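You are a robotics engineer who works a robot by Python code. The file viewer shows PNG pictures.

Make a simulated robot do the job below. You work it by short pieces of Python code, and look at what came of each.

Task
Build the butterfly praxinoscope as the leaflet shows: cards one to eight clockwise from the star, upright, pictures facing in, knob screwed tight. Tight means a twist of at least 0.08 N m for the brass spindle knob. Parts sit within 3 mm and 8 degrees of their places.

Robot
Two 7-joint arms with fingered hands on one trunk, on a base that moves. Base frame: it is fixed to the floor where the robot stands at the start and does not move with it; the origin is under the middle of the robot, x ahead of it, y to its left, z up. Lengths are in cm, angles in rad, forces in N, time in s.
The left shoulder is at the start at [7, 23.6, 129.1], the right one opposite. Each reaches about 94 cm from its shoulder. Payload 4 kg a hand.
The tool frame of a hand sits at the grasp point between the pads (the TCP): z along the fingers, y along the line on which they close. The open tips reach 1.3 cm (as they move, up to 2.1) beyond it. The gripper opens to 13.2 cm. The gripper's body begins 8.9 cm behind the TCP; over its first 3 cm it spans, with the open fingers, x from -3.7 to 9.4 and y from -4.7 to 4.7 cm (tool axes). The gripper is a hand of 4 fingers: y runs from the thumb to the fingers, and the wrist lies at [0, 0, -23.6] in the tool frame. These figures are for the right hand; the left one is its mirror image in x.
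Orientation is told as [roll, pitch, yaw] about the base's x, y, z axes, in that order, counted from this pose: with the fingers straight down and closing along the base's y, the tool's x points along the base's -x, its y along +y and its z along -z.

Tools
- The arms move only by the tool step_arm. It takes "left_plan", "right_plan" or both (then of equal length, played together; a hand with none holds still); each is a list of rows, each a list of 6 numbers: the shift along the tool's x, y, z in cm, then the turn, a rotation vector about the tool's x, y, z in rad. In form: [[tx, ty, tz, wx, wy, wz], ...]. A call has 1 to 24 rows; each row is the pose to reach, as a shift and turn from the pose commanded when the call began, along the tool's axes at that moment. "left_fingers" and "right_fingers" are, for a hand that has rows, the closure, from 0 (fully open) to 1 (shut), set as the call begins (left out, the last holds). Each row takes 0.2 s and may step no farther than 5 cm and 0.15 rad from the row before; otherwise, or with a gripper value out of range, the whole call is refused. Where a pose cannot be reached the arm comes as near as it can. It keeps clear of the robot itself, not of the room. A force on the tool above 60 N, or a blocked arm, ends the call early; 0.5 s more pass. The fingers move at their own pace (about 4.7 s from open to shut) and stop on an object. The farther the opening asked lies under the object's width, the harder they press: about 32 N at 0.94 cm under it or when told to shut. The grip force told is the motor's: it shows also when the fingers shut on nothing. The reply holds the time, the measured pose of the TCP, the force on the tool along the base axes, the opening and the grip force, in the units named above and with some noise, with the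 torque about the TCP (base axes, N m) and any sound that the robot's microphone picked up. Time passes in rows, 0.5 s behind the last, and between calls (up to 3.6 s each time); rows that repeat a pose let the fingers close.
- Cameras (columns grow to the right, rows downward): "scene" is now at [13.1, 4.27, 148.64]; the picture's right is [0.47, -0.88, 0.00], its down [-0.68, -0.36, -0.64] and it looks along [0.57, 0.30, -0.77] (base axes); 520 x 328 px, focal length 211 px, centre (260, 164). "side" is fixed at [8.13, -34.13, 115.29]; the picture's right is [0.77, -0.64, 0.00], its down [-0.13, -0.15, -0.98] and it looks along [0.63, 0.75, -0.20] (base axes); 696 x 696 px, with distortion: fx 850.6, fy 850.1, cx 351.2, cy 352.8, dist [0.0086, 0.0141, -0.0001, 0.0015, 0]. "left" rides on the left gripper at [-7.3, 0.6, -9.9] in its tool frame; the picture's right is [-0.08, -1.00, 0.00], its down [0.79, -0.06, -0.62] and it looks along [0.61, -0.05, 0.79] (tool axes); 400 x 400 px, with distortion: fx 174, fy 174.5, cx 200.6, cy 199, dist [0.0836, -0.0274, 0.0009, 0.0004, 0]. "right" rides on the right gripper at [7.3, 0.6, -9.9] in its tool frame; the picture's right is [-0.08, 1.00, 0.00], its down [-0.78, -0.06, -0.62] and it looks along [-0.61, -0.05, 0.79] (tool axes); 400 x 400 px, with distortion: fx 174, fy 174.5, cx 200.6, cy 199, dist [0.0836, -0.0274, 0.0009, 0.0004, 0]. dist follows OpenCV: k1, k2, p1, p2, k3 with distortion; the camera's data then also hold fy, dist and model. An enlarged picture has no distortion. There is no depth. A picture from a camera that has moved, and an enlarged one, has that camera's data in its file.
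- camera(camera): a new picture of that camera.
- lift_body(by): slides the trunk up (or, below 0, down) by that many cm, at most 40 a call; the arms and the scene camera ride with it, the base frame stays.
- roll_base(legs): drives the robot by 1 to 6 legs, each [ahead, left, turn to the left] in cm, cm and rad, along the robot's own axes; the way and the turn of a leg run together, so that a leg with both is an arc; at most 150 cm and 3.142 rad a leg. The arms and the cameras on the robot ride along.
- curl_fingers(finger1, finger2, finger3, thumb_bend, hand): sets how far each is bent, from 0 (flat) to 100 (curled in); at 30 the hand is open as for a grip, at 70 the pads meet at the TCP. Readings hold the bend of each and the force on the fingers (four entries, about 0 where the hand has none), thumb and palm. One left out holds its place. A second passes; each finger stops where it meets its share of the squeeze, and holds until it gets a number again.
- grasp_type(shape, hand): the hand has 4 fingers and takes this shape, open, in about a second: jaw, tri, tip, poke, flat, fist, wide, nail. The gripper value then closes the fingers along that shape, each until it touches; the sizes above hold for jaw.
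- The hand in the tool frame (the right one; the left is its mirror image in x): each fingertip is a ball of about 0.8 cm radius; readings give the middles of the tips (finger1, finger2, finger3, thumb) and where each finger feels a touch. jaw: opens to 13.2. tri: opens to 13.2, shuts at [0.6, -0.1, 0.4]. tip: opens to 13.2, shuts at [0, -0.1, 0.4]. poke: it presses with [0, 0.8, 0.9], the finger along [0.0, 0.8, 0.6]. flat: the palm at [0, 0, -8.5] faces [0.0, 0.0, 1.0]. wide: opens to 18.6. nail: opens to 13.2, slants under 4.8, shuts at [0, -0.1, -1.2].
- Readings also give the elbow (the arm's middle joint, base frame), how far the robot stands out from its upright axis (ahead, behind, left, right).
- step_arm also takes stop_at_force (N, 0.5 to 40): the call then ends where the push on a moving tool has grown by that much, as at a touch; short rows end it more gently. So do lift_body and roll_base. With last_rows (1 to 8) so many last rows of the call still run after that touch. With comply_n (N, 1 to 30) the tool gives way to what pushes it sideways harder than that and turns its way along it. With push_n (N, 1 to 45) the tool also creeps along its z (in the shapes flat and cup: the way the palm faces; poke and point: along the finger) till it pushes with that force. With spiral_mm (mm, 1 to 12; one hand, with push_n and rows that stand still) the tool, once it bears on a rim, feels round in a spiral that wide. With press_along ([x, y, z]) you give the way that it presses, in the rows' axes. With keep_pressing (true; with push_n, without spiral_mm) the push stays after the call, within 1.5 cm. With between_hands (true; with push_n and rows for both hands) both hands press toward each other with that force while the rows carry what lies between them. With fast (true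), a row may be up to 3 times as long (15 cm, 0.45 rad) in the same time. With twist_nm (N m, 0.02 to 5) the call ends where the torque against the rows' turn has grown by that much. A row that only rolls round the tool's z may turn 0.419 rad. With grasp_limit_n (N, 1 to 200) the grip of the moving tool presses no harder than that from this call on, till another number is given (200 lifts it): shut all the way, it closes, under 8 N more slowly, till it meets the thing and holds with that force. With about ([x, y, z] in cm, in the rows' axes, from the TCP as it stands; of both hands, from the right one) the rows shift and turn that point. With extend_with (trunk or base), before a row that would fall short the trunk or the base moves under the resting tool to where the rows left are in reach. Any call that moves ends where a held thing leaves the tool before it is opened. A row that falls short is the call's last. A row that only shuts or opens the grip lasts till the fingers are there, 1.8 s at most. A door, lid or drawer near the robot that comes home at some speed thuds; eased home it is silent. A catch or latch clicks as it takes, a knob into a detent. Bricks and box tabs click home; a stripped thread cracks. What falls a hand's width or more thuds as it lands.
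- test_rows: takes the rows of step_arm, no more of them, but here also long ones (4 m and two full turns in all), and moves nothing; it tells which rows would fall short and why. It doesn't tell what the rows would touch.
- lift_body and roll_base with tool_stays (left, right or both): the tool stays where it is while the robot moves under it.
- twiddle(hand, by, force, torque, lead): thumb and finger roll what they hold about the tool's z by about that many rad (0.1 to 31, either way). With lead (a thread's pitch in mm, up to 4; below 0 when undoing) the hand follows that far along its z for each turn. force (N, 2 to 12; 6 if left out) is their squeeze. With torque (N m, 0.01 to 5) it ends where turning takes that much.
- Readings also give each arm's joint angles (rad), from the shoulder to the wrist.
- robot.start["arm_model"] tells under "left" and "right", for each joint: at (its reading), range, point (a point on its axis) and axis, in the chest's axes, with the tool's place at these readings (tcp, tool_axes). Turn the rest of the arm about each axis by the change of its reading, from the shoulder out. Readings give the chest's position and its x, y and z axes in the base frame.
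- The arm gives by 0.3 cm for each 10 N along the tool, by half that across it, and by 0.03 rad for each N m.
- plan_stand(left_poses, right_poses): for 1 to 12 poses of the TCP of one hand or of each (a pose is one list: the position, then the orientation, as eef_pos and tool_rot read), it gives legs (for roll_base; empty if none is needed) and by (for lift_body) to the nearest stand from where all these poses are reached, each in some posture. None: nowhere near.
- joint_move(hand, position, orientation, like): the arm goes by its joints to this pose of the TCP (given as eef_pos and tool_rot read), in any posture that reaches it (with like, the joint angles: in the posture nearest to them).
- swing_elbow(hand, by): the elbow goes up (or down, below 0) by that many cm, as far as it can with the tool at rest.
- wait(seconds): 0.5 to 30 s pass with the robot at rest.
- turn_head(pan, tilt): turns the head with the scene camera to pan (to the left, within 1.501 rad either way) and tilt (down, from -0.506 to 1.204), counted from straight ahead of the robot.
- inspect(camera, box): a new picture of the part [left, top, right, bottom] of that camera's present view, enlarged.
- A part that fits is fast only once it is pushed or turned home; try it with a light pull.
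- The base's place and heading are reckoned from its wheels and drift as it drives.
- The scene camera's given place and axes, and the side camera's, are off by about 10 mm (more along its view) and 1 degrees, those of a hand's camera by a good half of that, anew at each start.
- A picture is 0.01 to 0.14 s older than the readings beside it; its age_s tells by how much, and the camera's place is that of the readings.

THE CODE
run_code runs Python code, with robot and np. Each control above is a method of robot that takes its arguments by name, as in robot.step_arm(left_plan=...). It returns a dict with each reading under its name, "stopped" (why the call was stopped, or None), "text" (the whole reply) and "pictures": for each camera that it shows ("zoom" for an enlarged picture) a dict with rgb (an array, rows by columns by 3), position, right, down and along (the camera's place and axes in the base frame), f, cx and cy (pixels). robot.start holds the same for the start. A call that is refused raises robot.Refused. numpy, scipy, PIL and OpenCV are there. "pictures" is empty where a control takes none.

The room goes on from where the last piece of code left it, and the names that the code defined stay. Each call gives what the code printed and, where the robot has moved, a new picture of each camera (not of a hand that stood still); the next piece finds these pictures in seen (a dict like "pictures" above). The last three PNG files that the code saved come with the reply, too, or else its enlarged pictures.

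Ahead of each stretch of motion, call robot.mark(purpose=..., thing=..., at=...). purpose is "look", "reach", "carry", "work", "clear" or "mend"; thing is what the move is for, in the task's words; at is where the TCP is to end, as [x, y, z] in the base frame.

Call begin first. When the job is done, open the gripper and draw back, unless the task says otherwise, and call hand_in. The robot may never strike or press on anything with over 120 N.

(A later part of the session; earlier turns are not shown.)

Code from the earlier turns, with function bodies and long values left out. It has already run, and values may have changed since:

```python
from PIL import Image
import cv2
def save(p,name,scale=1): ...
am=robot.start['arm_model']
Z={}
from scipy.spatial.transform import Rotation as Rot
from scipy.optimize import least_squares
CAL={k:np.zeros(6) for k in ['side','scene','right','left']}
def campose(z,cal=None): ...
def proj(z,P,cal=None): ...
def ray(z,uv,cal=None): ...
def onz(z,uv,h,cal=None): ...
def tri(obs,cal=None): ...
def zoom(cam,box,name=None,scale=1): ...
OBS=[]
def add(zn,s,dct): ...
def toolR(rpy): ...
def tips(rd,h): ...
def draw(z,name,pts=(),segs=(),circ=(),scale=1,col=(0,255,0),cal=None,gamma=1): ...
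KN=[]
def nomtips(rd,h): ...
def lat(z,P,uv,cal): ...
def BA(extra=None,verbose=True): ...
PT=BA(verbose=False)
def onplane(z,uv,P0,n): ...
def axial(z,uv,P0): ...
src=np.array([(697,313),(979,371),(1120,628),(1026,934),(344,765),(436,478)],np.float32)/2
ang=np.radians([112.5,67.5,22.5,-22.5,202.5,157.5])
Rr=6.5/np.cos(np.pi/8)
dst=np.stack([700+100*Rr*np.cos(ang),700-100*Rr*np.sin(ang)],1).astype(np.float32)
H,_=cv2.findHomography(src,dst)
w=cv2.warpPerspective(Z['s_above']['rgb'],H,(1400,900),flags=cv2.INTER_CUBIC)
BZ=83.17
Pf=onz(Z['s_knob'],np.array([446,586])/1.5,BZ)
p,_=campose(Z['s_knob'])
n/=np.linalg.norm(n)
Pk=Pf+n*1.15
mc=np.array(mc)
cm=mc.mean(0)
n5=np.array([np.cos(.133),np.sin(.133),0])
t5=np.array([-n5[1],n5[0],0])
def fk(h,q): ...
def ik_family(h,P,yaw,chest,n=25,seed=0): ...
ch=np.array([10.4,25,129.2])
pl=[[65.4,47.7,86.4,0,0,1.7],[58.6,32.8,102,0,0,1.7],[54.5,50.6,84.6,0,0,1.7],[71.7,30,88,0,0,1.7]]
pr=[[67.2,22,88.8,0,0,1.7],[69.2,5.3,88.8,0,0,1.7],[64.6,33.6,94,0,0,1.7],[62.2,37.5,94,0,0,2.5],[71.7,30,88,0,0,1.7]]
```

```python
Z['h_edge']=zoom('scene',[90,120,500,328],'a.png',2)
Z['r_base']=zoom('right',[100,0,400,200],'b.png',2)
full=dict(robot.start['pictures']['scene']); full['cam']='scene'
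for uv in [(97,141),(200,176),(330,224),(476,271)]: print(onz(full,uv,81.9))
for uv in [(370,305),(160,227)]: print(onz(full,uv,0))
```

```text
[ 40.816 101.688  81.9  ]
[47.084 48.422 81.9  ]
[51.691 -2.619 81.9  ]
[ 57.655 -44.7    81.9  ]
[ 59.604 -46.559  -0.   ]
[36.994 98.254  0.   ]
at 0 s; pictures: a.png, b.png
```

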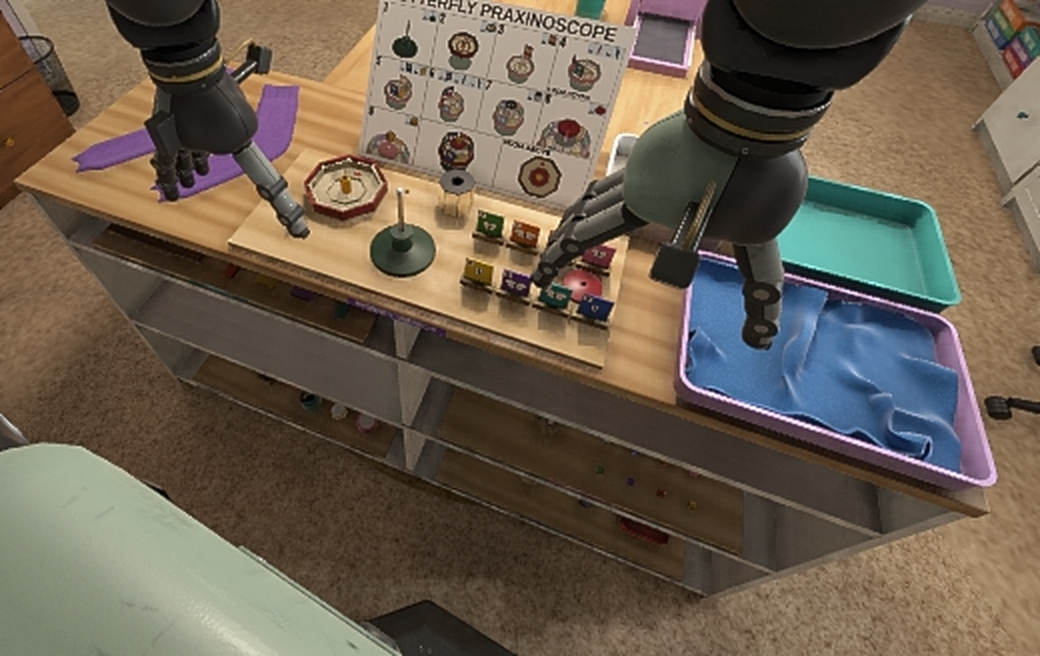

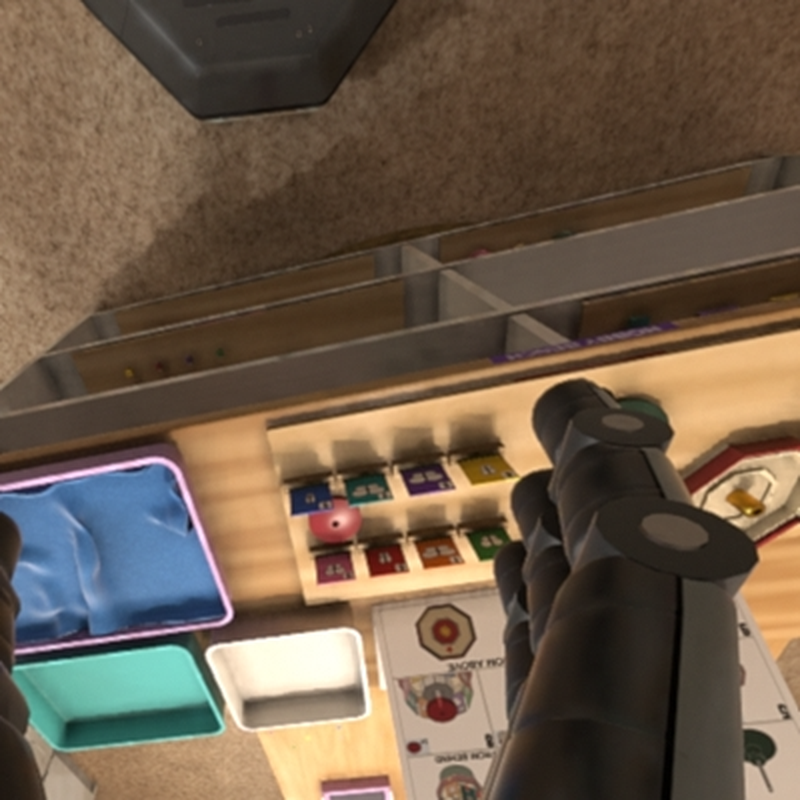

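```python
print(onz(Z['r_base'],(130,58),0),onz(Z['r_base'],(130,58),10))
def show(rd,h):
    print('t',rd.get('time'),'stopped',rd['stopped'],h,'pos',rd[h+'_eef_pos'],'rot',rd[h+'_tool_rot'],'F',rd[h+'_contact_force'],'T',rd[h+'_torque'],'open',rd[h+'_opening'],'grip',rd[h+'_grip_force'],'\n  ff',rd.get(h+'_finger forces'),'q',rd.get(h+'_joint angles'),'chest',rd.get('chest position'))
    for k in rd:
        if k not in robot.start: print('  >>',k,rd[k])
robot.mark(purpose='reach',thing='praxinoscope drum',at=[51,65,108.6])
RD=robot.roll_base(legs=[[12,25,0]])
print(RD['text'])
```

```text
[26.055 -0.89   0.   ] [26.637 -0.678 10.   ]
time: 2.5
left_eef_pos: [50.53, 64.84, 108.67]
left_tool_rot: [-0.002, 0.002, 0.001]
left_contact_force: [0.8, -0.4, -0.7]
left_torque: [0.02, 0.02, -0.04]
left_opening: 13.19
left_grip_force: 0.1
left_shape: jaw
left_bend: [30.0, 30.0, 30.0, 30.0]
left_finger forces: [0.1, 0.0, 0.0, 0.1, 0.1, 0.0]
left_fingertips: [[-2.3, 7.42, 0.62], [-0.01, 7.45, 0.5], [2.32, 7.45, 0.46], [0.0, -7.54, 0.4]]
left_joint angles: [-0.169, 2.145, 0.185, 2.217, -1.194, 0.433, -2.307]
left_elbow: [24.7, 76.88, 148.01]
right_eef_pos: [52.65, 25.02, 116.73]
right_tool_rot: [-0.003, 0.004, 0.002]
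right_contact_force: [0.2, -0.3, -0.1]
right_torque: [-0.02, 0.02, -0.01]
right_opening: 13.17
right_grip_force: 0.1
right_shape: jaw
right_bend: [30.0, 30.0, 30.0, 30.0]
right_finger forces: [0.0, 0.1, 0.1, 0.0, 0.1, 0.0]
right_fingertips: [[2.25, 7.44, 0.46], [0.01, 7.37, 0.53], [-2.31, 7.4, 0.41], [-0.02, -7.49, 0.43]]
right_joint angles: [2.157, 0.225, -1.613, 1.906, -1.461, 0.569, 1.7]
right_elbow: [47.64, -3.9, 148.23]
trunk travel left (down, up): [-77.1, 16.9]
robot x, y, heading: [11.9, 24.61, -0.0]
stands out: [49.0, 28.8, 61.2, 33.7]
chest position: [12.01, 24.87, 129.19]
chest axes: [[1.0, 0.0006, -0.003], [-0.0006, 1.0, -0.0022], [0.003, 0.0022, 1.0]]
head pan, tilt: [0.485, 0.871]
at 3 s; pictures: scene, right, left, side
```

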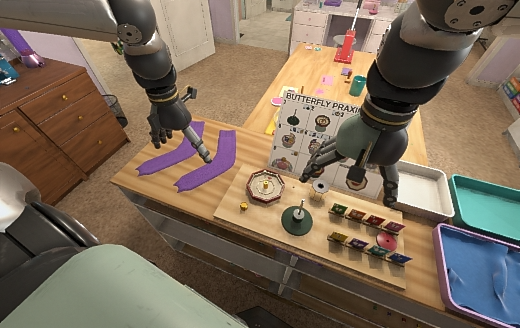

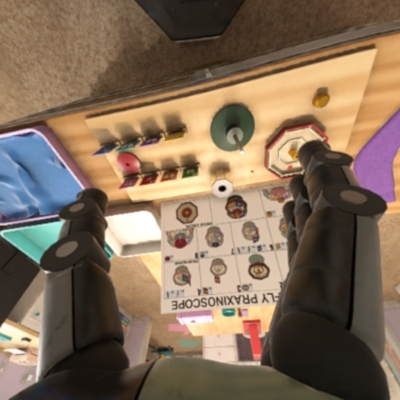

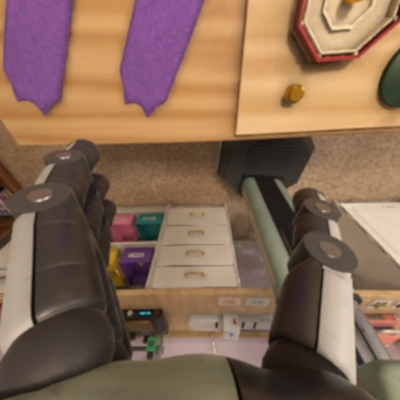

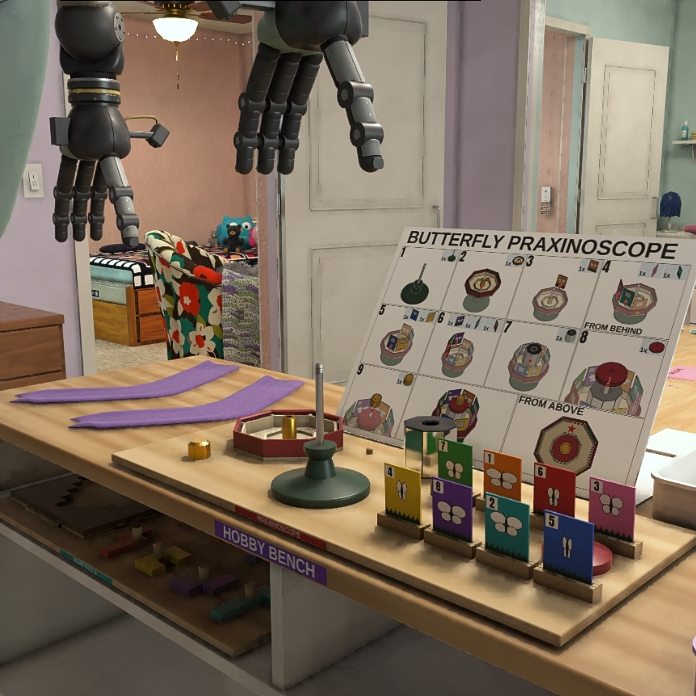

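```python
for z in Z.values(): z['old']=True
Z['h2_drum']=zoom('scene',[228,162,314,216]); Z['h2_stand']=zoom('scene',[270,172,356,226]); Z['h2_cards']=zoom('scene',[318,200,424,267])
allp=list(PT.values())
for k,n in zip(['h2_drum','h2_stand','h2_cards'],'abc'):
    draw(Z[k],n+'.png',pts=allp,scale=2.5); print(Z[k]['position'],Z[k]['along'],Z[k]['f'])
```

```text
[ 24.78  28.82 148.63] [ 0.568  0.299 -0.767] 1278.5
[ 24.78  28.82 148.63] [ 0.568  0.299 -0.767] 1278.5
[ 24.78  28.82 148.63] [ 0.568  0.299 -0.767] 1035.1
at 3 s; pictures: a.png, b.png, c.png
```

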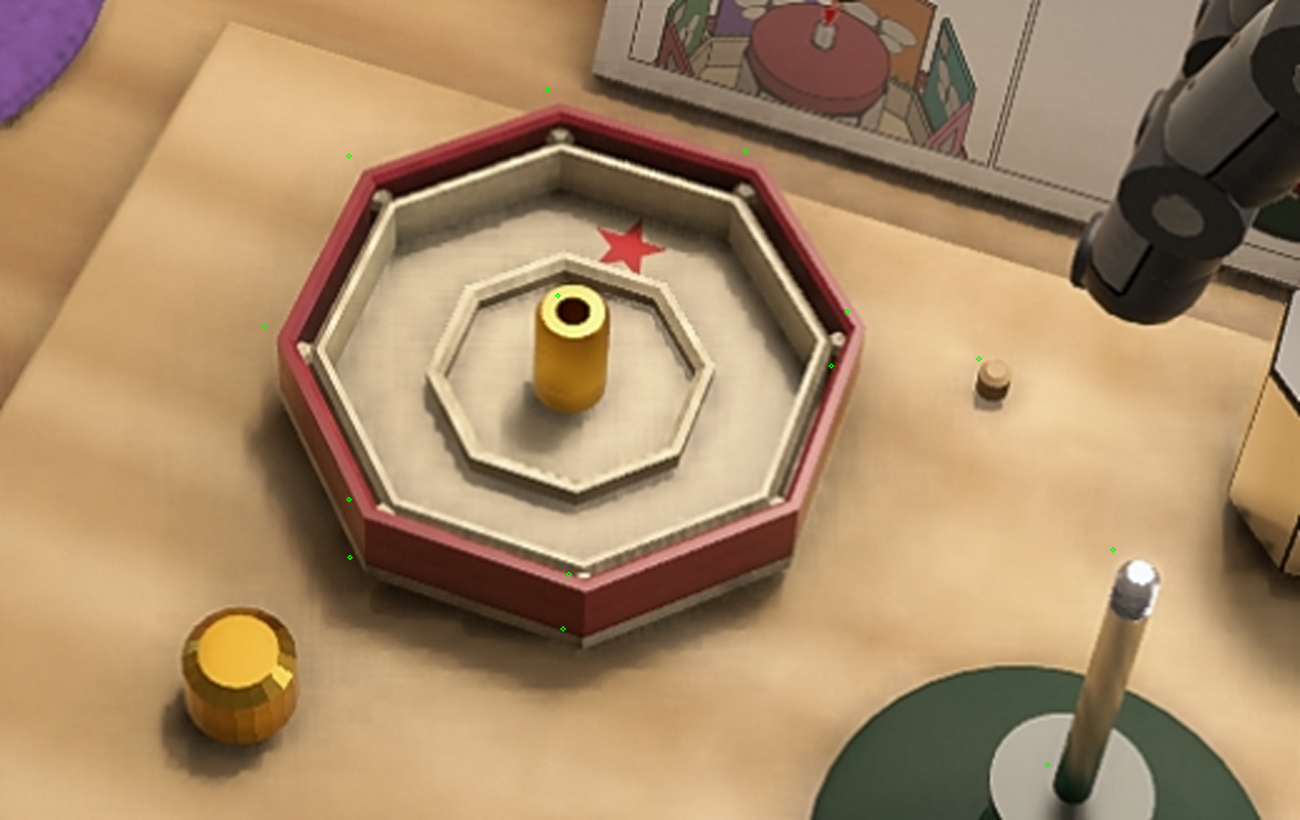

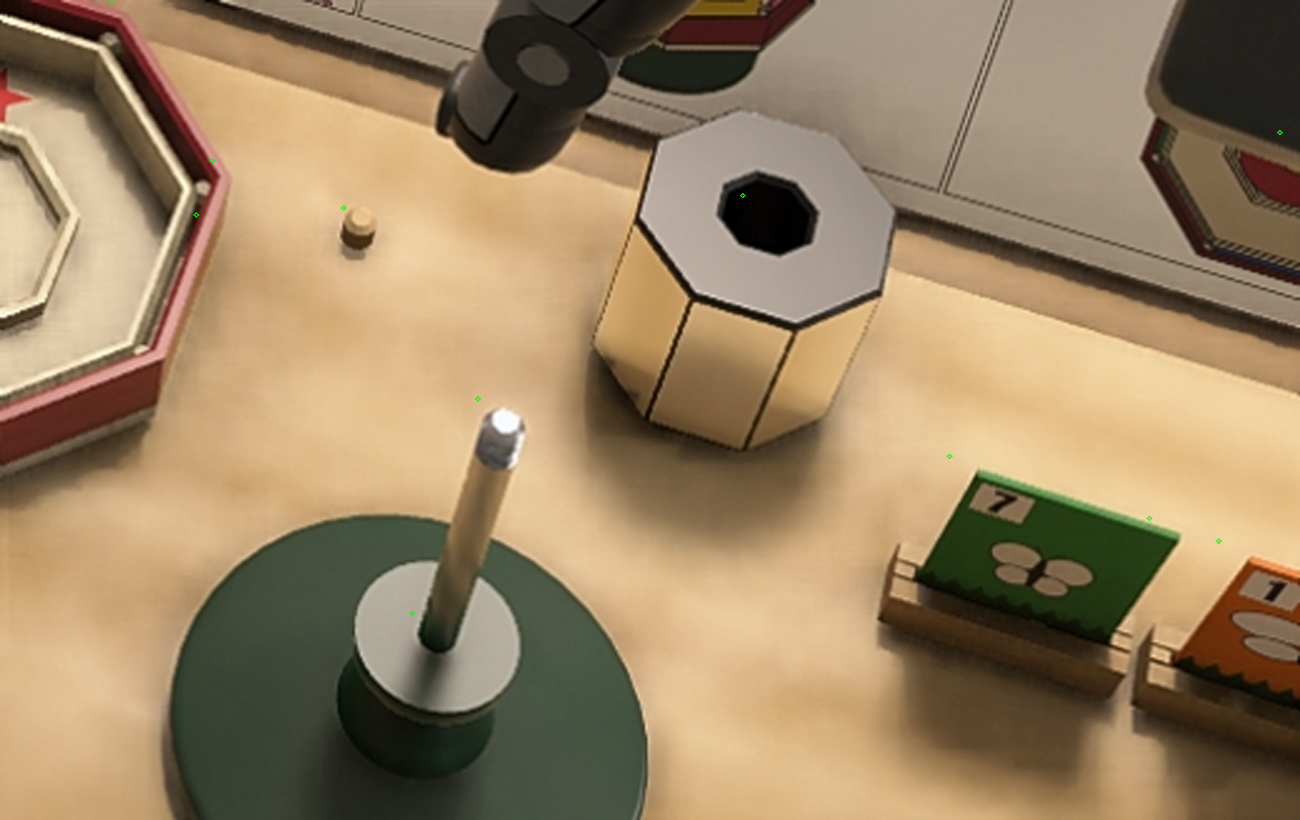

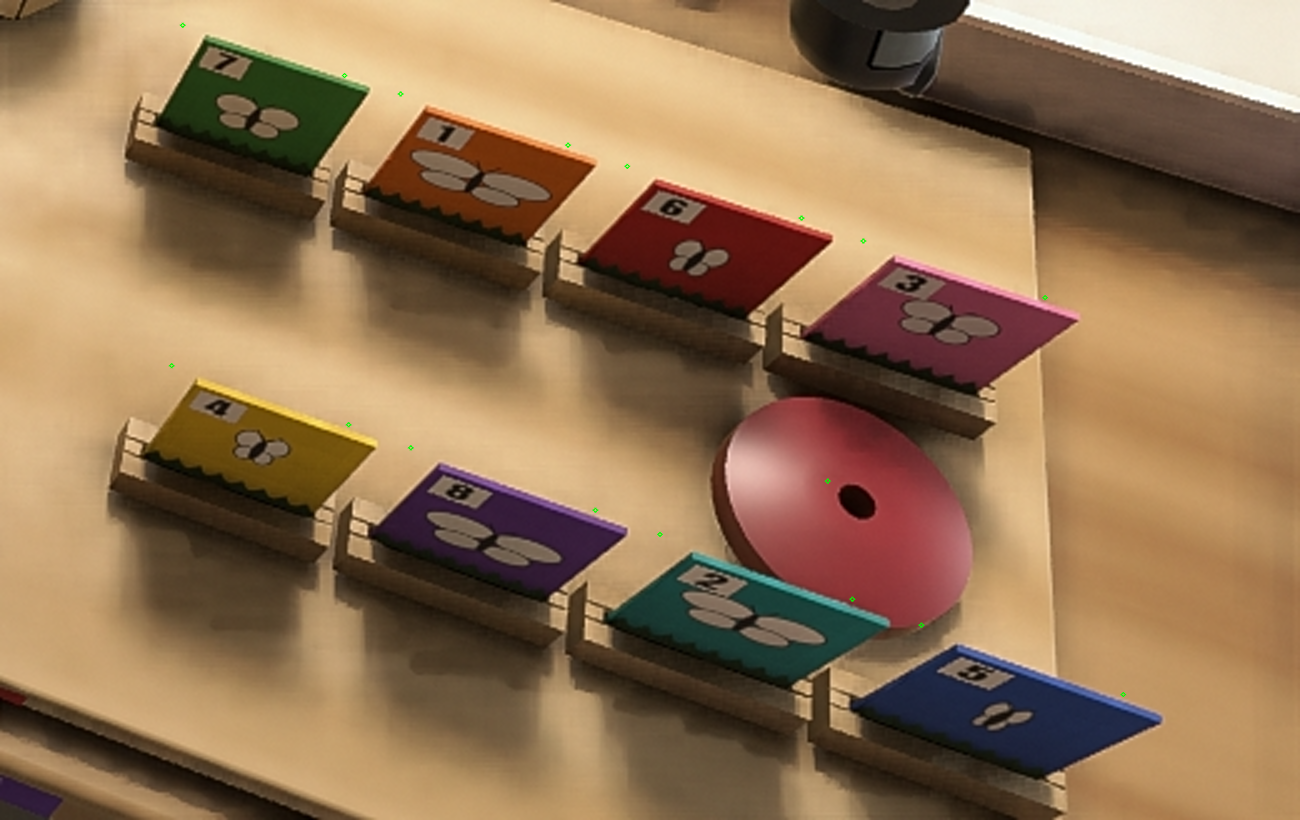

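```python
Z['r2_cards']=zoom('right',[88,100,208,220]); Z['r2_drum']=zoom('right',[205,75,335,205]); Z['l2_drum']=zoom('left',[275,0,400,125])
for k,n in zip(['r2_cards','r2_drum','l2_drum'],'def'):
    draw(Z[k],n+'.png',pts=allp,scale=3); print(Z[k]['position'],Z[k]['along'],Z[k]['f'])
```

```text
[ 45.54  25.76 126.74] [ 0.613 -0.051 -0.789] 592.0
[ 45.54  25.76 126.74] [ 0.613 -0.051 -0.789] 553.3
[ 57.94  65.43 118.39] [-0.617 -0.051 -0.785] 573.3
at 3 s; pictures: d.png, e.png, f.png
```

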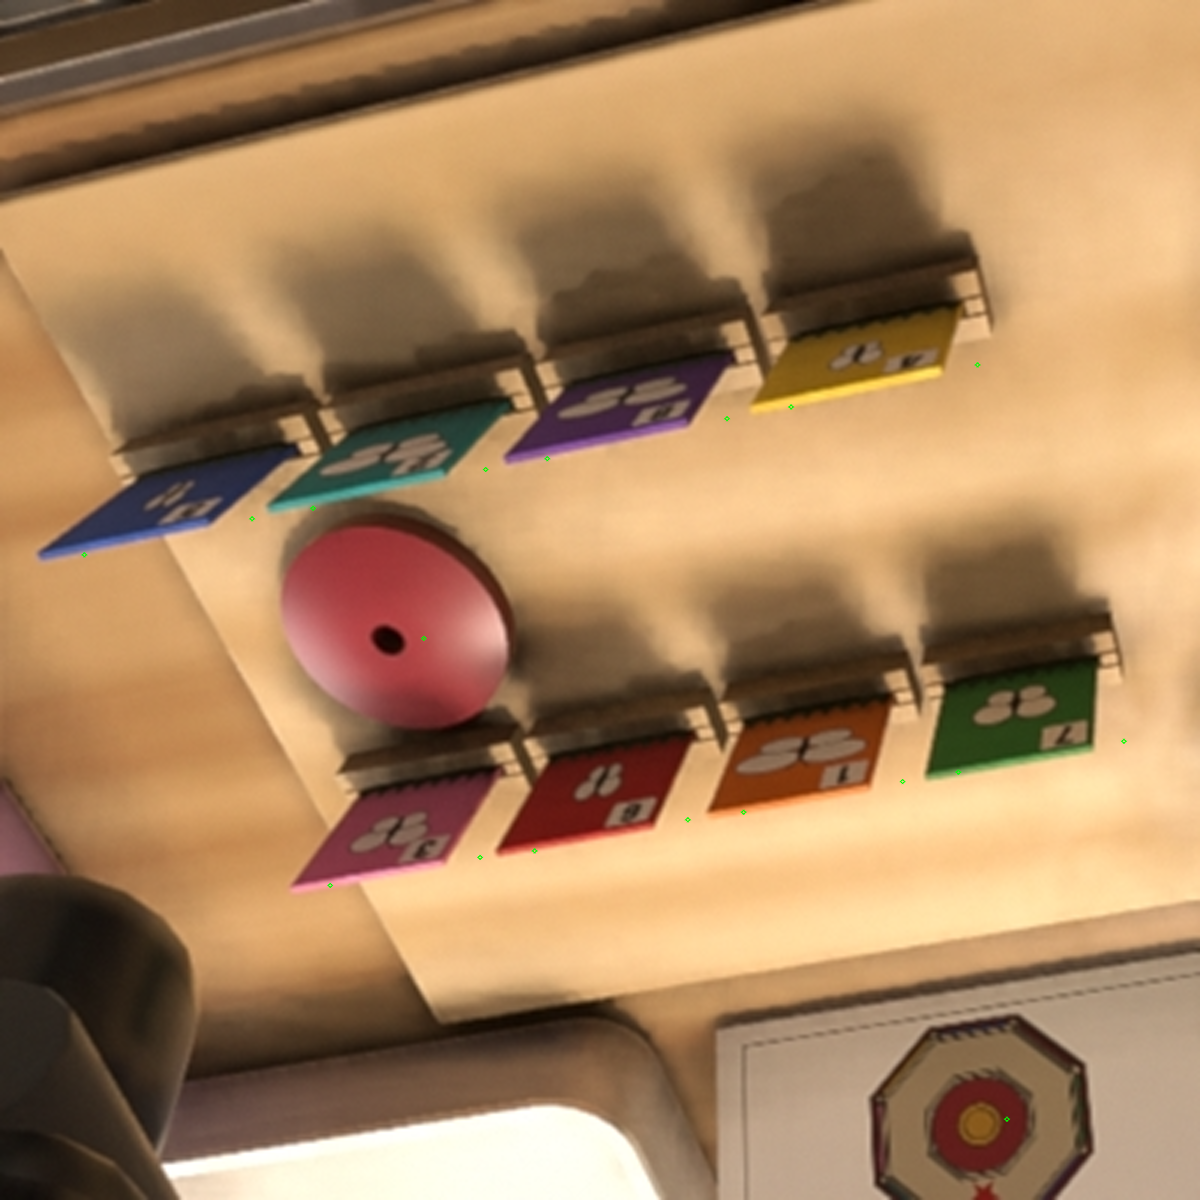

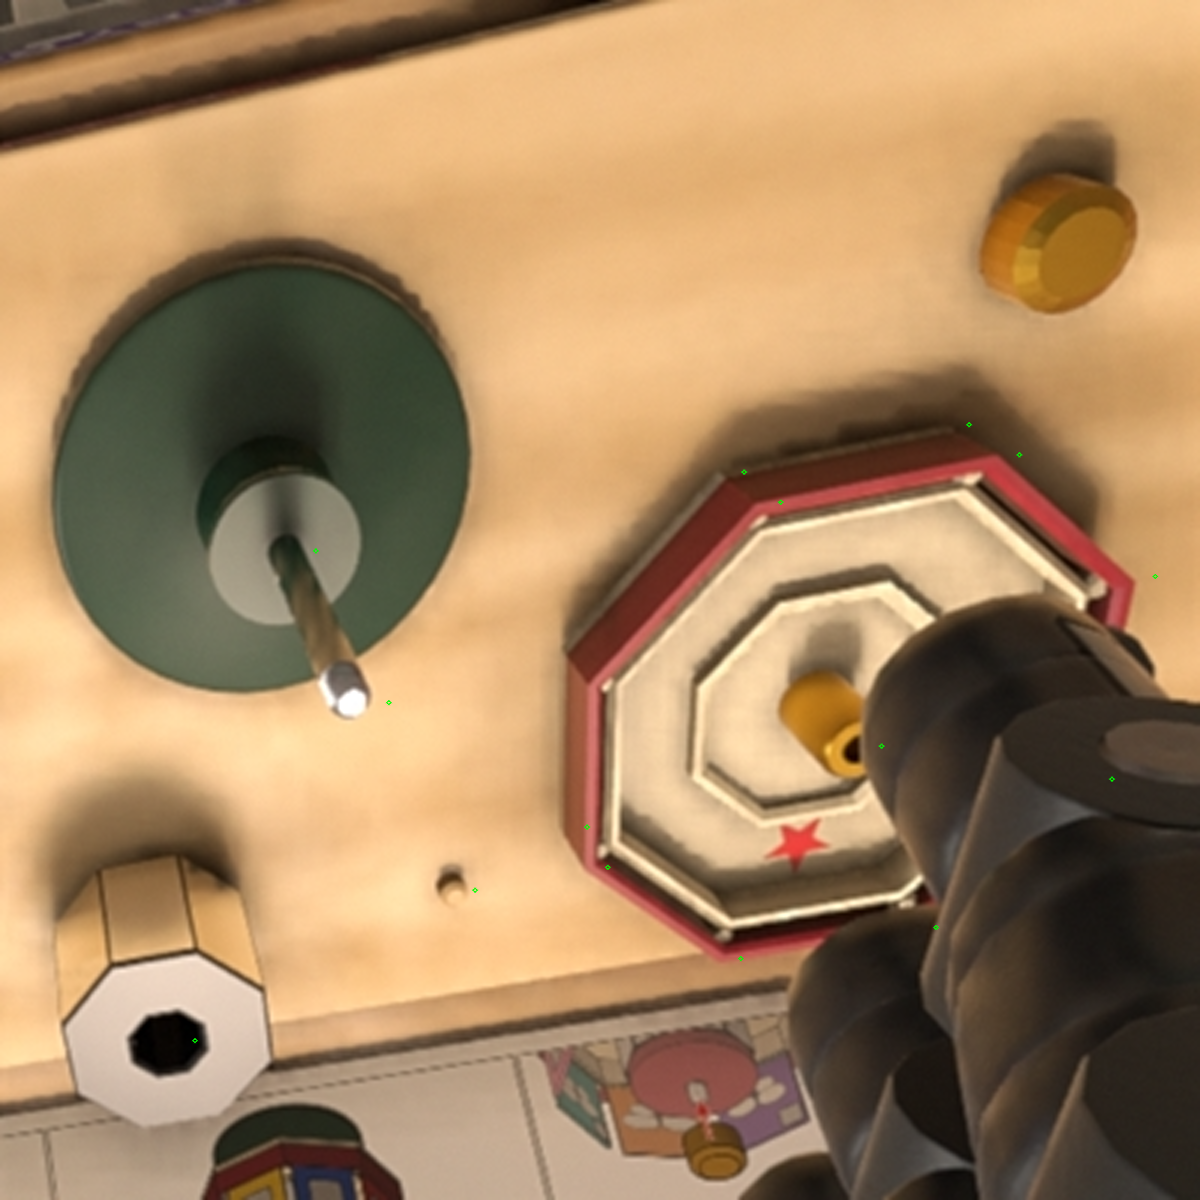

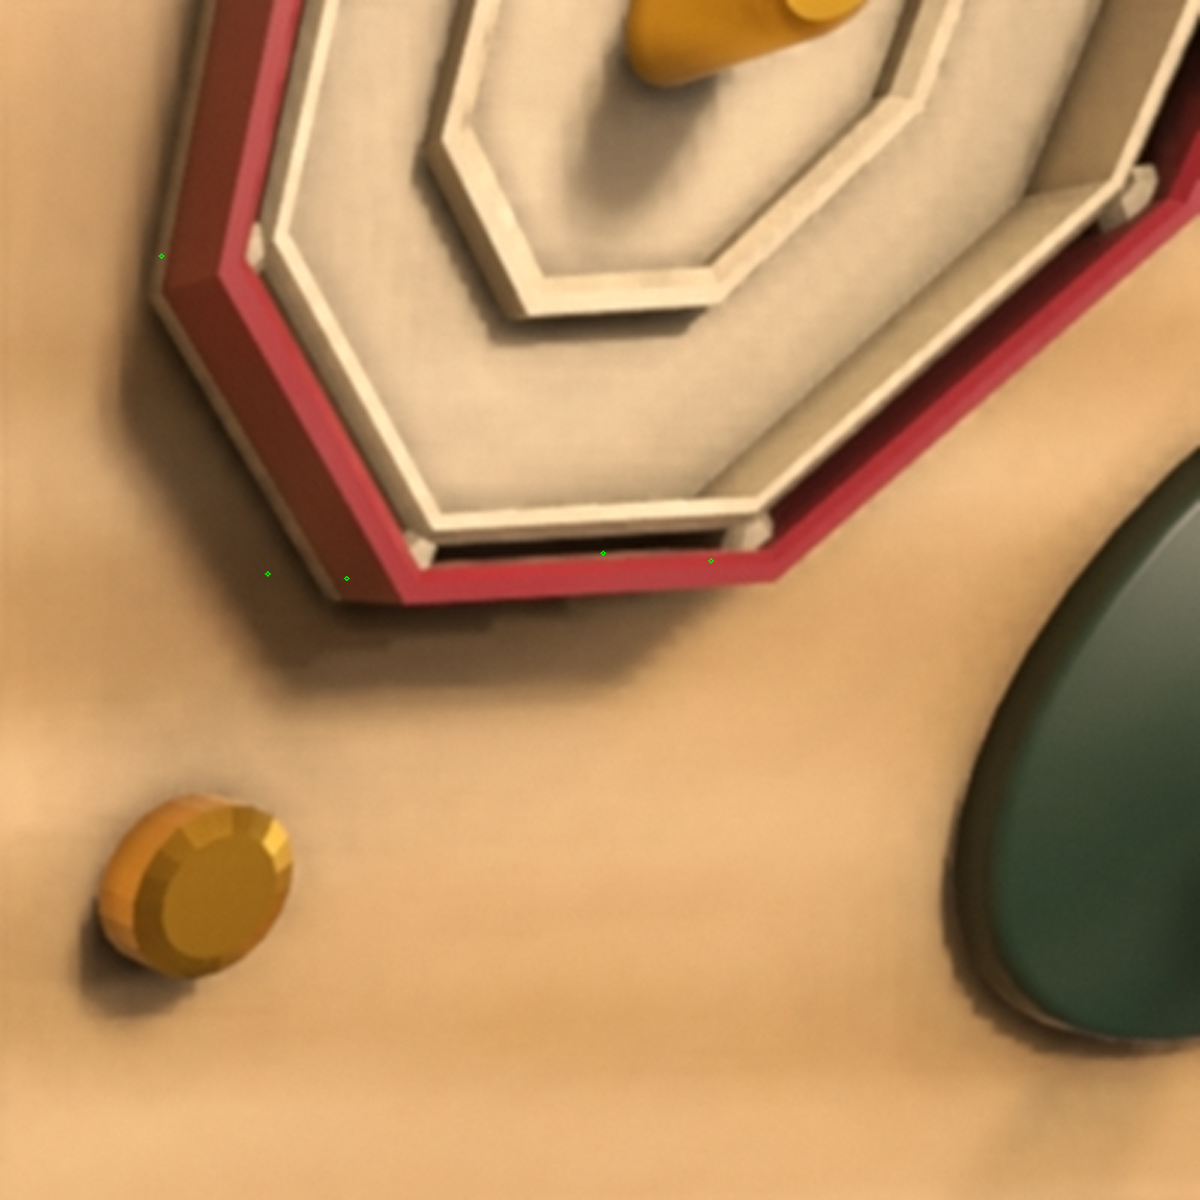

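```python
Z['s2_r']=zoom('side',[228,50,392,214]); Z['s2_l']=zoom('side',[38,160,154,276])
rt2=nomtips(RD,'right'); lt2=nomtips(RD,'left'); allt=[(p,0.8) for p in list(rt2)+list(lt2)]
draw(Z['s2_r'],'g.png',circ=allt,gamma=.7,scale=2); draw(Z['s2_l'],'h.png',circ=allt,gamma=.7,scale=1.5)
print(proj(Z['s2_r'],rt2)*2,proj(Z['s2_l'],lt2)*1.5,Z['s2_r']['position'],Z['s2_r']['along'])
```

```text
[[ 156.878  978.043]
 [ 336.673  980.728]
 [ 509.924  983.316]
 [1254.78   946.495]] [[519.021 661.639]
 [363.512 668.095]
 [203.804 674.726]
 [834.006 716.128]] [  8.13 -34.13 115.29] [ 0.626  0.754 -0.199]
at 3 s; pictures: g.png, h.png
```

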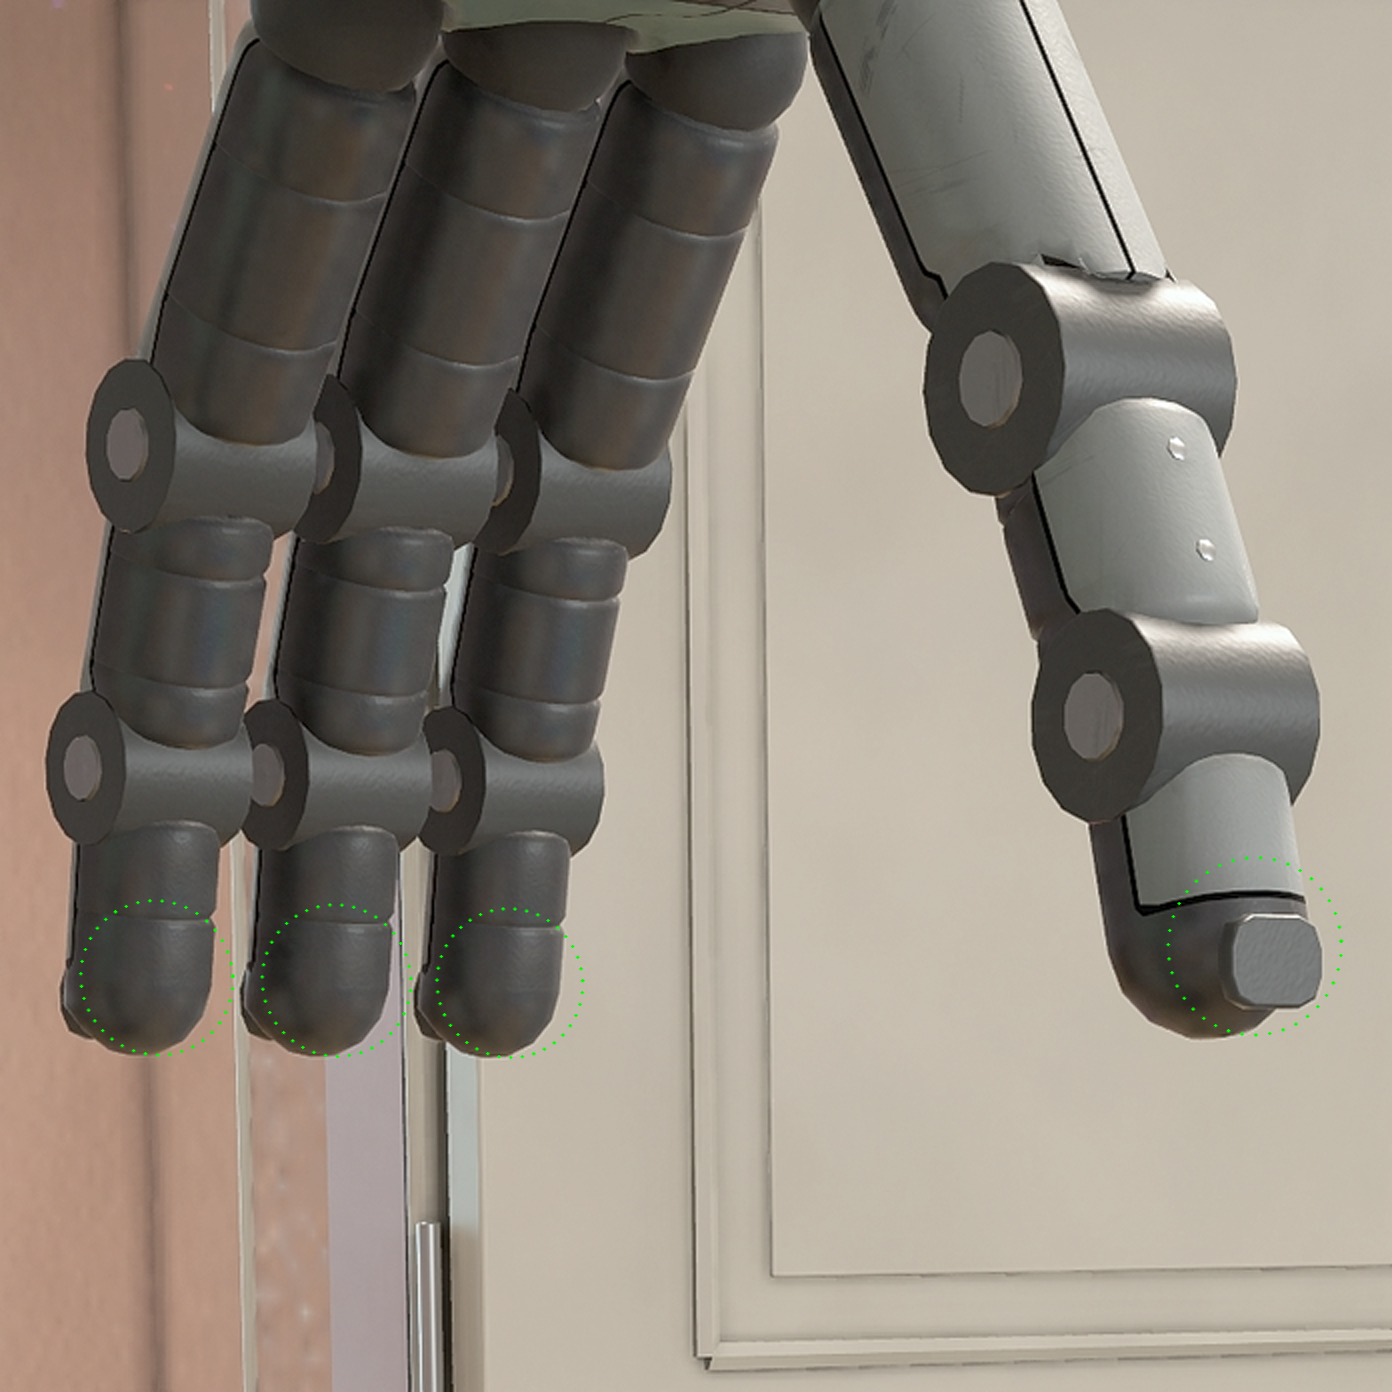

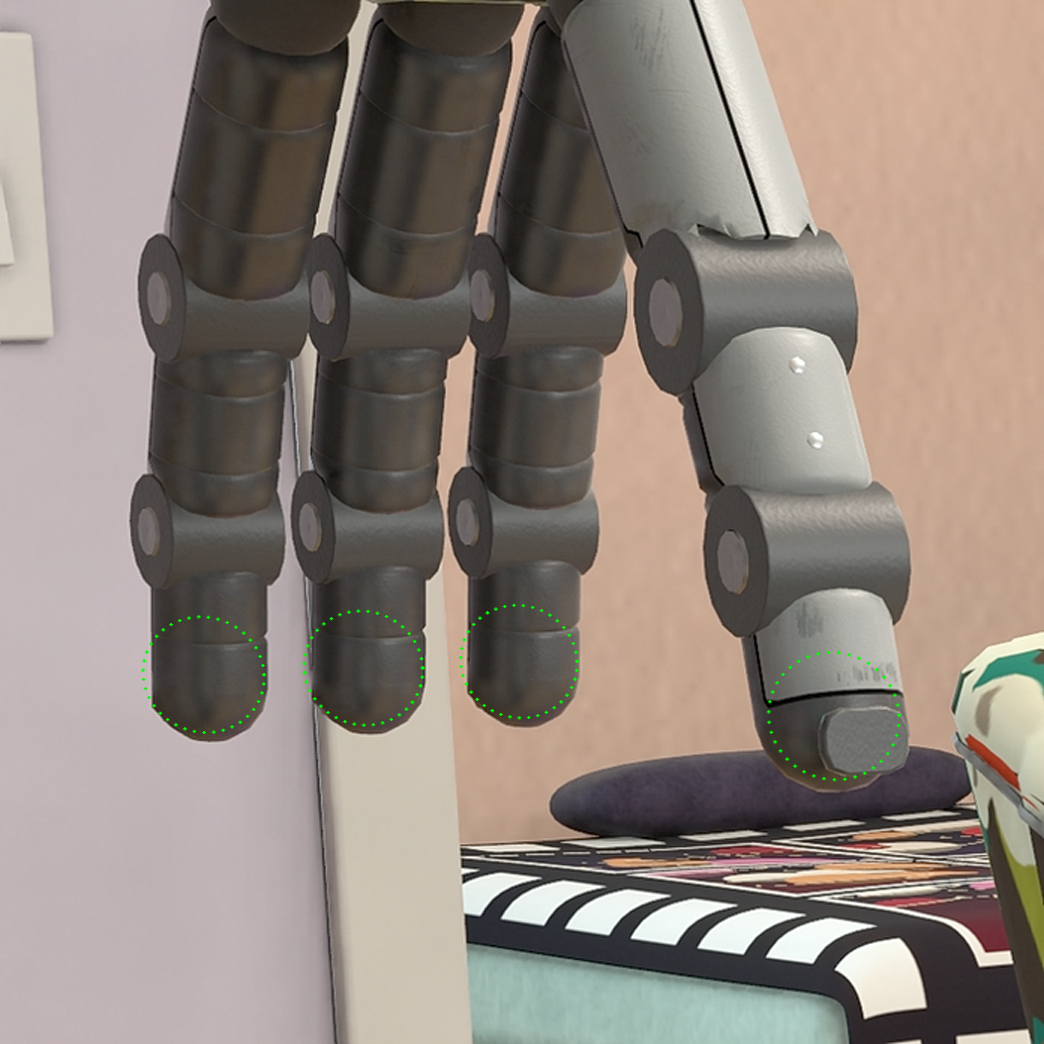

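```python
CAL['off']=np.zeros(6)
def campose(z,cal=None):
    cal=cal or CAL; c=cal[z['cam']]
    if 'R_' not in z:
        R=np.array([z['right'],z['down'],z['along']]).T; u,_,vt=np.linalg.svd(R); z['R_']=u@vt
    R=z['R_']; p=z['position']+R@c[:3]; R=R@cv2.Rodrigues(c[3:])[0]
    if z.get('old') or z['cam']=='side':
        o=cal['off']; Ro=cv2.Rodrigues(o[3:])[0]; c0=np.array([60,30,88.]); p=Ro@(p-c0)+c0+o[:3]; R=Ro@R
    return p,R
add('h2_drum',2.5,{'dA':(365,518),'dB':(586,592),'dC':(797,510),'dD':(864,327),'dE':(760,166),'dF':(561,104),'dG':(363,173),'dH':(279,343),'dBb':(583,650),'hub':(573,310.5),'peg':(994.5,370),'tip':(1139,573),'seat':(1072,787),'knob':(239,651)})
add('h2_stand',2.5,{'mir':(768,213.5)})
add('h2_cards',2.5,{'7L':(204,41),'7R':(366,92),'1L':(424,110),'1R':(593,163),'6L':(654,184),'6R':(829,239),'3L':(892,260),'3R':(1076,320),'4L':(195,383),'4R':(374,445),'8L':(437,468),'8R':(624,533),'2L':(690,557),'2R':(886,625),'5L':(954,650),'5R':(1158,721),'cap':(857,501.5)})
add('r2_cards',3,{'4L':(941,368),'4R':(752,406),'8L':(688,420),'8R':(505,457),'2L':(446,469),'2R':(270,506),'5L':(210,517),'5R':(39,553),'7L':(1094,744),'7R':(927,773),'1L':(871,783),'1R':(710,810),'6L':(655,821),'6R':(497,850),'3L':(446,858),'3R':(292,885),'cap':(388,640),'leafknob':(979,1124)})
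add('r2_drum',3,{'dA':(998,455),'dB':(755,502),'dC':(586,680),'dD':(584,869),'dE':(720,960),'dH':(1134,580),'tip':(349,702),'seat':(284,549),'knob':(1082,251),'mir':(168,1043),'peg':(454,892)})
add('l2_drum',3,{'dH':(219,274),'dA':(405,604),'dB':(775,580),'dAb':(330,598),'knob':(220,896)})
add('s_knob',1.5,{'knob':(441,408)})
add('h_drum',2.5,{'dC':(768,482)})
for zn,s,P,uv in [('s2_r',2,rt2[0],(138,984)),('s2_r',2,rt2[1],(317,986)),('s2_r',2,rt2[2],(490,988)),('s2_r',2,rt2[3],(1207,939)),
  ('s2_l',1.5,lt2[2],(210,683)),('s2_l',1.5,lt2[1],(368,677)),('s2_l',1.5,lt2[0],(524,671)),('s2_l',1.5,lt2[3],(832,717)),('h2_stand',2.5,rt2[0],(512,110))]:
    KN.append((zn,P,np.array(uv)/s,0.12))
KN[:]=[(a,b,c,0.15) for a,b,c,d in KN]
CAMS=['side','scene','right','left','off']
from scipy.sparse import lil_matrix
def BA(extra=None,verbose=True):
    names=sorted({k for _,k,_ in OBS if sum(1 for o in OBS if o[1]==k)>1})
    X0=np.array([tri([(Z[zn],uv) for zn,kk,uv in OBS if kk==k])[0] for k in names])
    idx={k:i for i,k in enumerate(names)}
    grp={}
    for zn,k,uv in OBS:
        if k in idx: grp.setdefault(zn,[]).append((idx[k],uv))
    grp={zn:(np.array([i for i,_ in v]),np.array([u for _,u in v])) for zn,v in grp.items()}
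    def res(x):
        cal={c:x[6*i:6*i+6] for i,c in enumerate(CAMS)}; X=x[30:].reshape(-1,3); r=[]
        for c in CAMS[:4]:
            s=1 if c in('side','scene') else .6
            r+=list(cal[c][:3]/(np.array([.7,.7,1.2])*s))+list(cal[c][3:]/(0.012*s))
        r+=list(cal['off']/np.array([2,2,.02,.0003,.0003,.03]))
        for zn,(ii,uv) in grp.items():
            z=Z[zn]; sg={'side':1.0,'scene':.6,'left':.7,'right':.7}[z['cam']]*z.get('sg',1)
            r+=list(((proj(z,X[ii],cal)-uv)/sg).ravel())
        for zn,P,uv,sg in KN:
            e,m=lat(Z[zn],P,uv,cal); r+=list(e*m/sg)
        zs=np.array([X[idx[n+s],2] for n in '12345678' for s in 'LR']); r+=list((zs-zs.mean())/0.01)
        zs=np.array([X[idx['d'+n],2] for n in 'ABCDEFGH']); r+=list((zs-zs.mean())/0.01)
        r+=list((X[idx['tip'],:2]-X[idx['seat'],:2])/0.02)
        if extra: r+=list(extra(X,idx,cal))
        return np.array(r)
    s=least_squares(res,np.r_[np.concatenate([CAL[c] for c in CAMS]),X0.ravel()],loss='soft_l1',f_scale=2,x_scale='jac')
    for i,c in enumerate(CAMS): CAL[c]=s.x[6*i:6*i+6]
    X=s.x[30:].reshape(-1,3); sd=np.sqrt(np.diag(np.linalg.inv(s.jac.T@s.jac)))
    print('cost',s.cost,len(s.fun))
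    for i,c in enumerate(CAMS): print(c,CAL[c][:3],np.degrees(CAL[c][3:]),sd[6*i:6*i+3])
    if verbose:
        for k in names: print(k,X[idx[k]],np.round(tri([(Z[zn],uv) for zn,kk,uv in OBS if kk==k])[1],2))
        print([(zn,np.round(lat(Z[zn],P,uv,CAL)[0]*lat(Z[zn],P,uv,CAL)[1],2).tolist()) for zn,P,uv,sg in KN])
    return {k:X[idx[k]] for k in names}
PT=BA()
for n in '12345678':
    d_=PT[n+'L']-PT[n+'R']; print(n,(PT[n+'L']+PT[n+'R'])/2,np.linalg.norm(d_),np.degrees(np.arctan2(d_[1],d_[0]))-90)
dc=np.array([PT['d'+n] for n in 'ABCDEFGH']); c_=dc.mean(0); print(c_,np.linalg.norm(dc-c_,axis=1),np.degrees(np.arctan2((dc-c_)[:,1],(dc-c_)[:,0]))%45-22.5)
```

```text
cost 104.93609321018502 402
side [-0.844  0.27   0.697] [-0.006 -0.029  0.201] [0.112 0.084 0.143]
scene [-0.025 -0.85   0.24 ] [ 0.241  0.042 -0.312] [0.115 0.108 0.106]
right [ 0.757 -0.433 -0.151] [-0.182 -0.32   0.453] [0.115 0.091 0.064]
left [-0.384 -0.206  0.126] [ 0.052 -0.404 -0.147] [0.227 0.222 0.218]
off [-0.163 -0.55  -0.009] [-0.004 -0.003  0.088] [0.068 0.072 0.02 ]
1L [67.292 18.419 89.567] [0.02 0.03 0.01 0.01 0.03]
1R [67.804 14.328 89.569] [0.03 0.08 0.06 0.03 0.04]
2L [58.705 10.61  89.569] [0.01 0.02 0.01 0.02]
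2R [59.217  6.5   89.57 ] [0.03 0.09 0.05 0.03 0.01]
3L [68.577  7.38  89.568] [0.01 0.03 0.02 0.01]
3R [69.059  3.261 89.572] [0.04 0.07 0.03 0.02 0.03]
4L [57.407 21.627 89.565] [0.03 0.05 0.01 0.02 0.06]
4R [57.925 17.533 89.57 ] [0.01 0.1  0.06 0.02 0.02]
5L [59.354  5.078 89.571] [0.02 0.04 0.05 0.01 0.03]
5R [59.852  0.967 89.571] [0.02 0.06 0.06 0.02 0.02]
6L [67.93  12.894 89.57 ] [0.03 0.02 0.05 0.   0.  ]
6R [68.455  8.798 89.571] [0.05 0.08 0.03 0.05]
7L [66.624 23.923 89.568] [0.02 0.01 0.02 0.05]
7R [67.133 19.822 89.566] [0.03 0.11 0.05 0.01 0.05]
8L [58.068 16.116 89.568] [0.02 0.04 0.04 0.02 0.03]
8R [58.568 12.01  89.569] [0.04 0.09 0.02 0.04]
cap [64.702  5.693 84.926] [0.07 0.02 0.   0.05]
dA [58.441 49.513 86.008] [0.01 0.02 0.06 0.1  0.04]
dAb [58.425 49.481 83.451] [0.02 0.03 0.02]
dB [59.101 44.176 86.008] [0.02 0.01 0.04 0.05 0.01]
dBb [59.078 44.165 83.451] [0.02 0.04 0.04]
dC [63.257 40.853 86.005] [0.01 0.06 0.04]
dD [68.69  41.547 86.006] [0.03 0.02 0.05 0.09]
dDb [68.855 41.755 83.332] [0.04 0.04]
dE [71.975 45.781 86.004] [0.03 0.02 0.08 0.09]
dF [71.369 51.056 86.004] [0.03 0.   0.03]
dG [67.102 54.435 86.007] [0.03 0.03 0.04]
dH [61.71  53.723 86.006] [0.03 0.03 0.08 0.13 0.01]
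hub [65.162 47.615 87.011] [0.01 0.01 0.02]
knob [54.416 50.468 85.416] [0.04 0.04 0.02 0.01]
lTL [ 89.71   53.609 108.536] [0.01 0.01]
leafknob [81.088 19.065 86.696] [0.06 0.08 0.03 0.15]
mir [71.491 29.84  88.91 ] [0.05 0.01 0.03 0.07]
peg [70.21  38.57  84.189] [0.09 0.05 0.05 0.05 0.08]
seat [58.447 32.651 88.408] [0.01 0.01 0.01 0.02]
tip [58.451 32.648 96.989] [0.03 0.03 0.03 0.03 0.06]
[('s_rf', [-0.14, -0.16]), ('s_rf', [-0.1, -0.15]), ('s_rf', [-0.08, -0.14]), ('s_rt', [0.05, -0.09]), ('s_lf', [-0.04, 0.13]), ('s_lf', [-0.05, 0.14]), ('s_lf', [-0.04, 0.13]), ('s_lf', [0.02, 0.17]), ('h_l', [-0.05, -0.02]), ('h_l', [-0.08, -0.04]), ('h_l', [-0.09, -0.0]), ('h_l', [-0.24, 0.0]), ('h_rf', [-0.31, -0.12]), ('h_rt', [-0.23, -0.06]), ('s2_r', [0.19, -0.05]), ('s2_r', [0.21, -0.04]), ('s2_r', [0.23, -0.04]), ('s2_r', [0.44, 0.04]), ('s2_l', [-0.03, 0.03]), ('s2_l', [-0.0, 0.01]), ('s2_l', [-0.0, 0.01]), ('s2_l', [0.05, 0.09]), ('h2_stand', [0.35, 0.35])]
1 [67.548 16.374 89.568] 4.123186562377819 7.130661743637177
2 [58.961  8.555 89.57 ] 4.142222704124628 7.109926521111532
3 [68.818  5.321 89.57 ] 4.1473821556924655 6.671101081555406
4 [57.666 19.58  89.567] 4.127044516666321 7.212920089648108
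5 [59.603  3.023 89.571] 4.141156331701678 6.906650451399841
6 [68.192 10.846 89.57 ] 4.129445220983367 7.306874115169336
7 [66.878 21.873 89.567] 4.1322147391492665 7.086138878321634
8 [58.318 14.063 89.569] 4.136646890408798 6.929326654739469
[65.206 47.635 86.006] [7.02  7.016 7.057 7.015 7.019 7.049 7.059 7.02 ] [6.99  7.044 6.474 7.282 7.178 6.529 6.915 7.364]
at 3 s; pictures: none, as the robot has not moved
```

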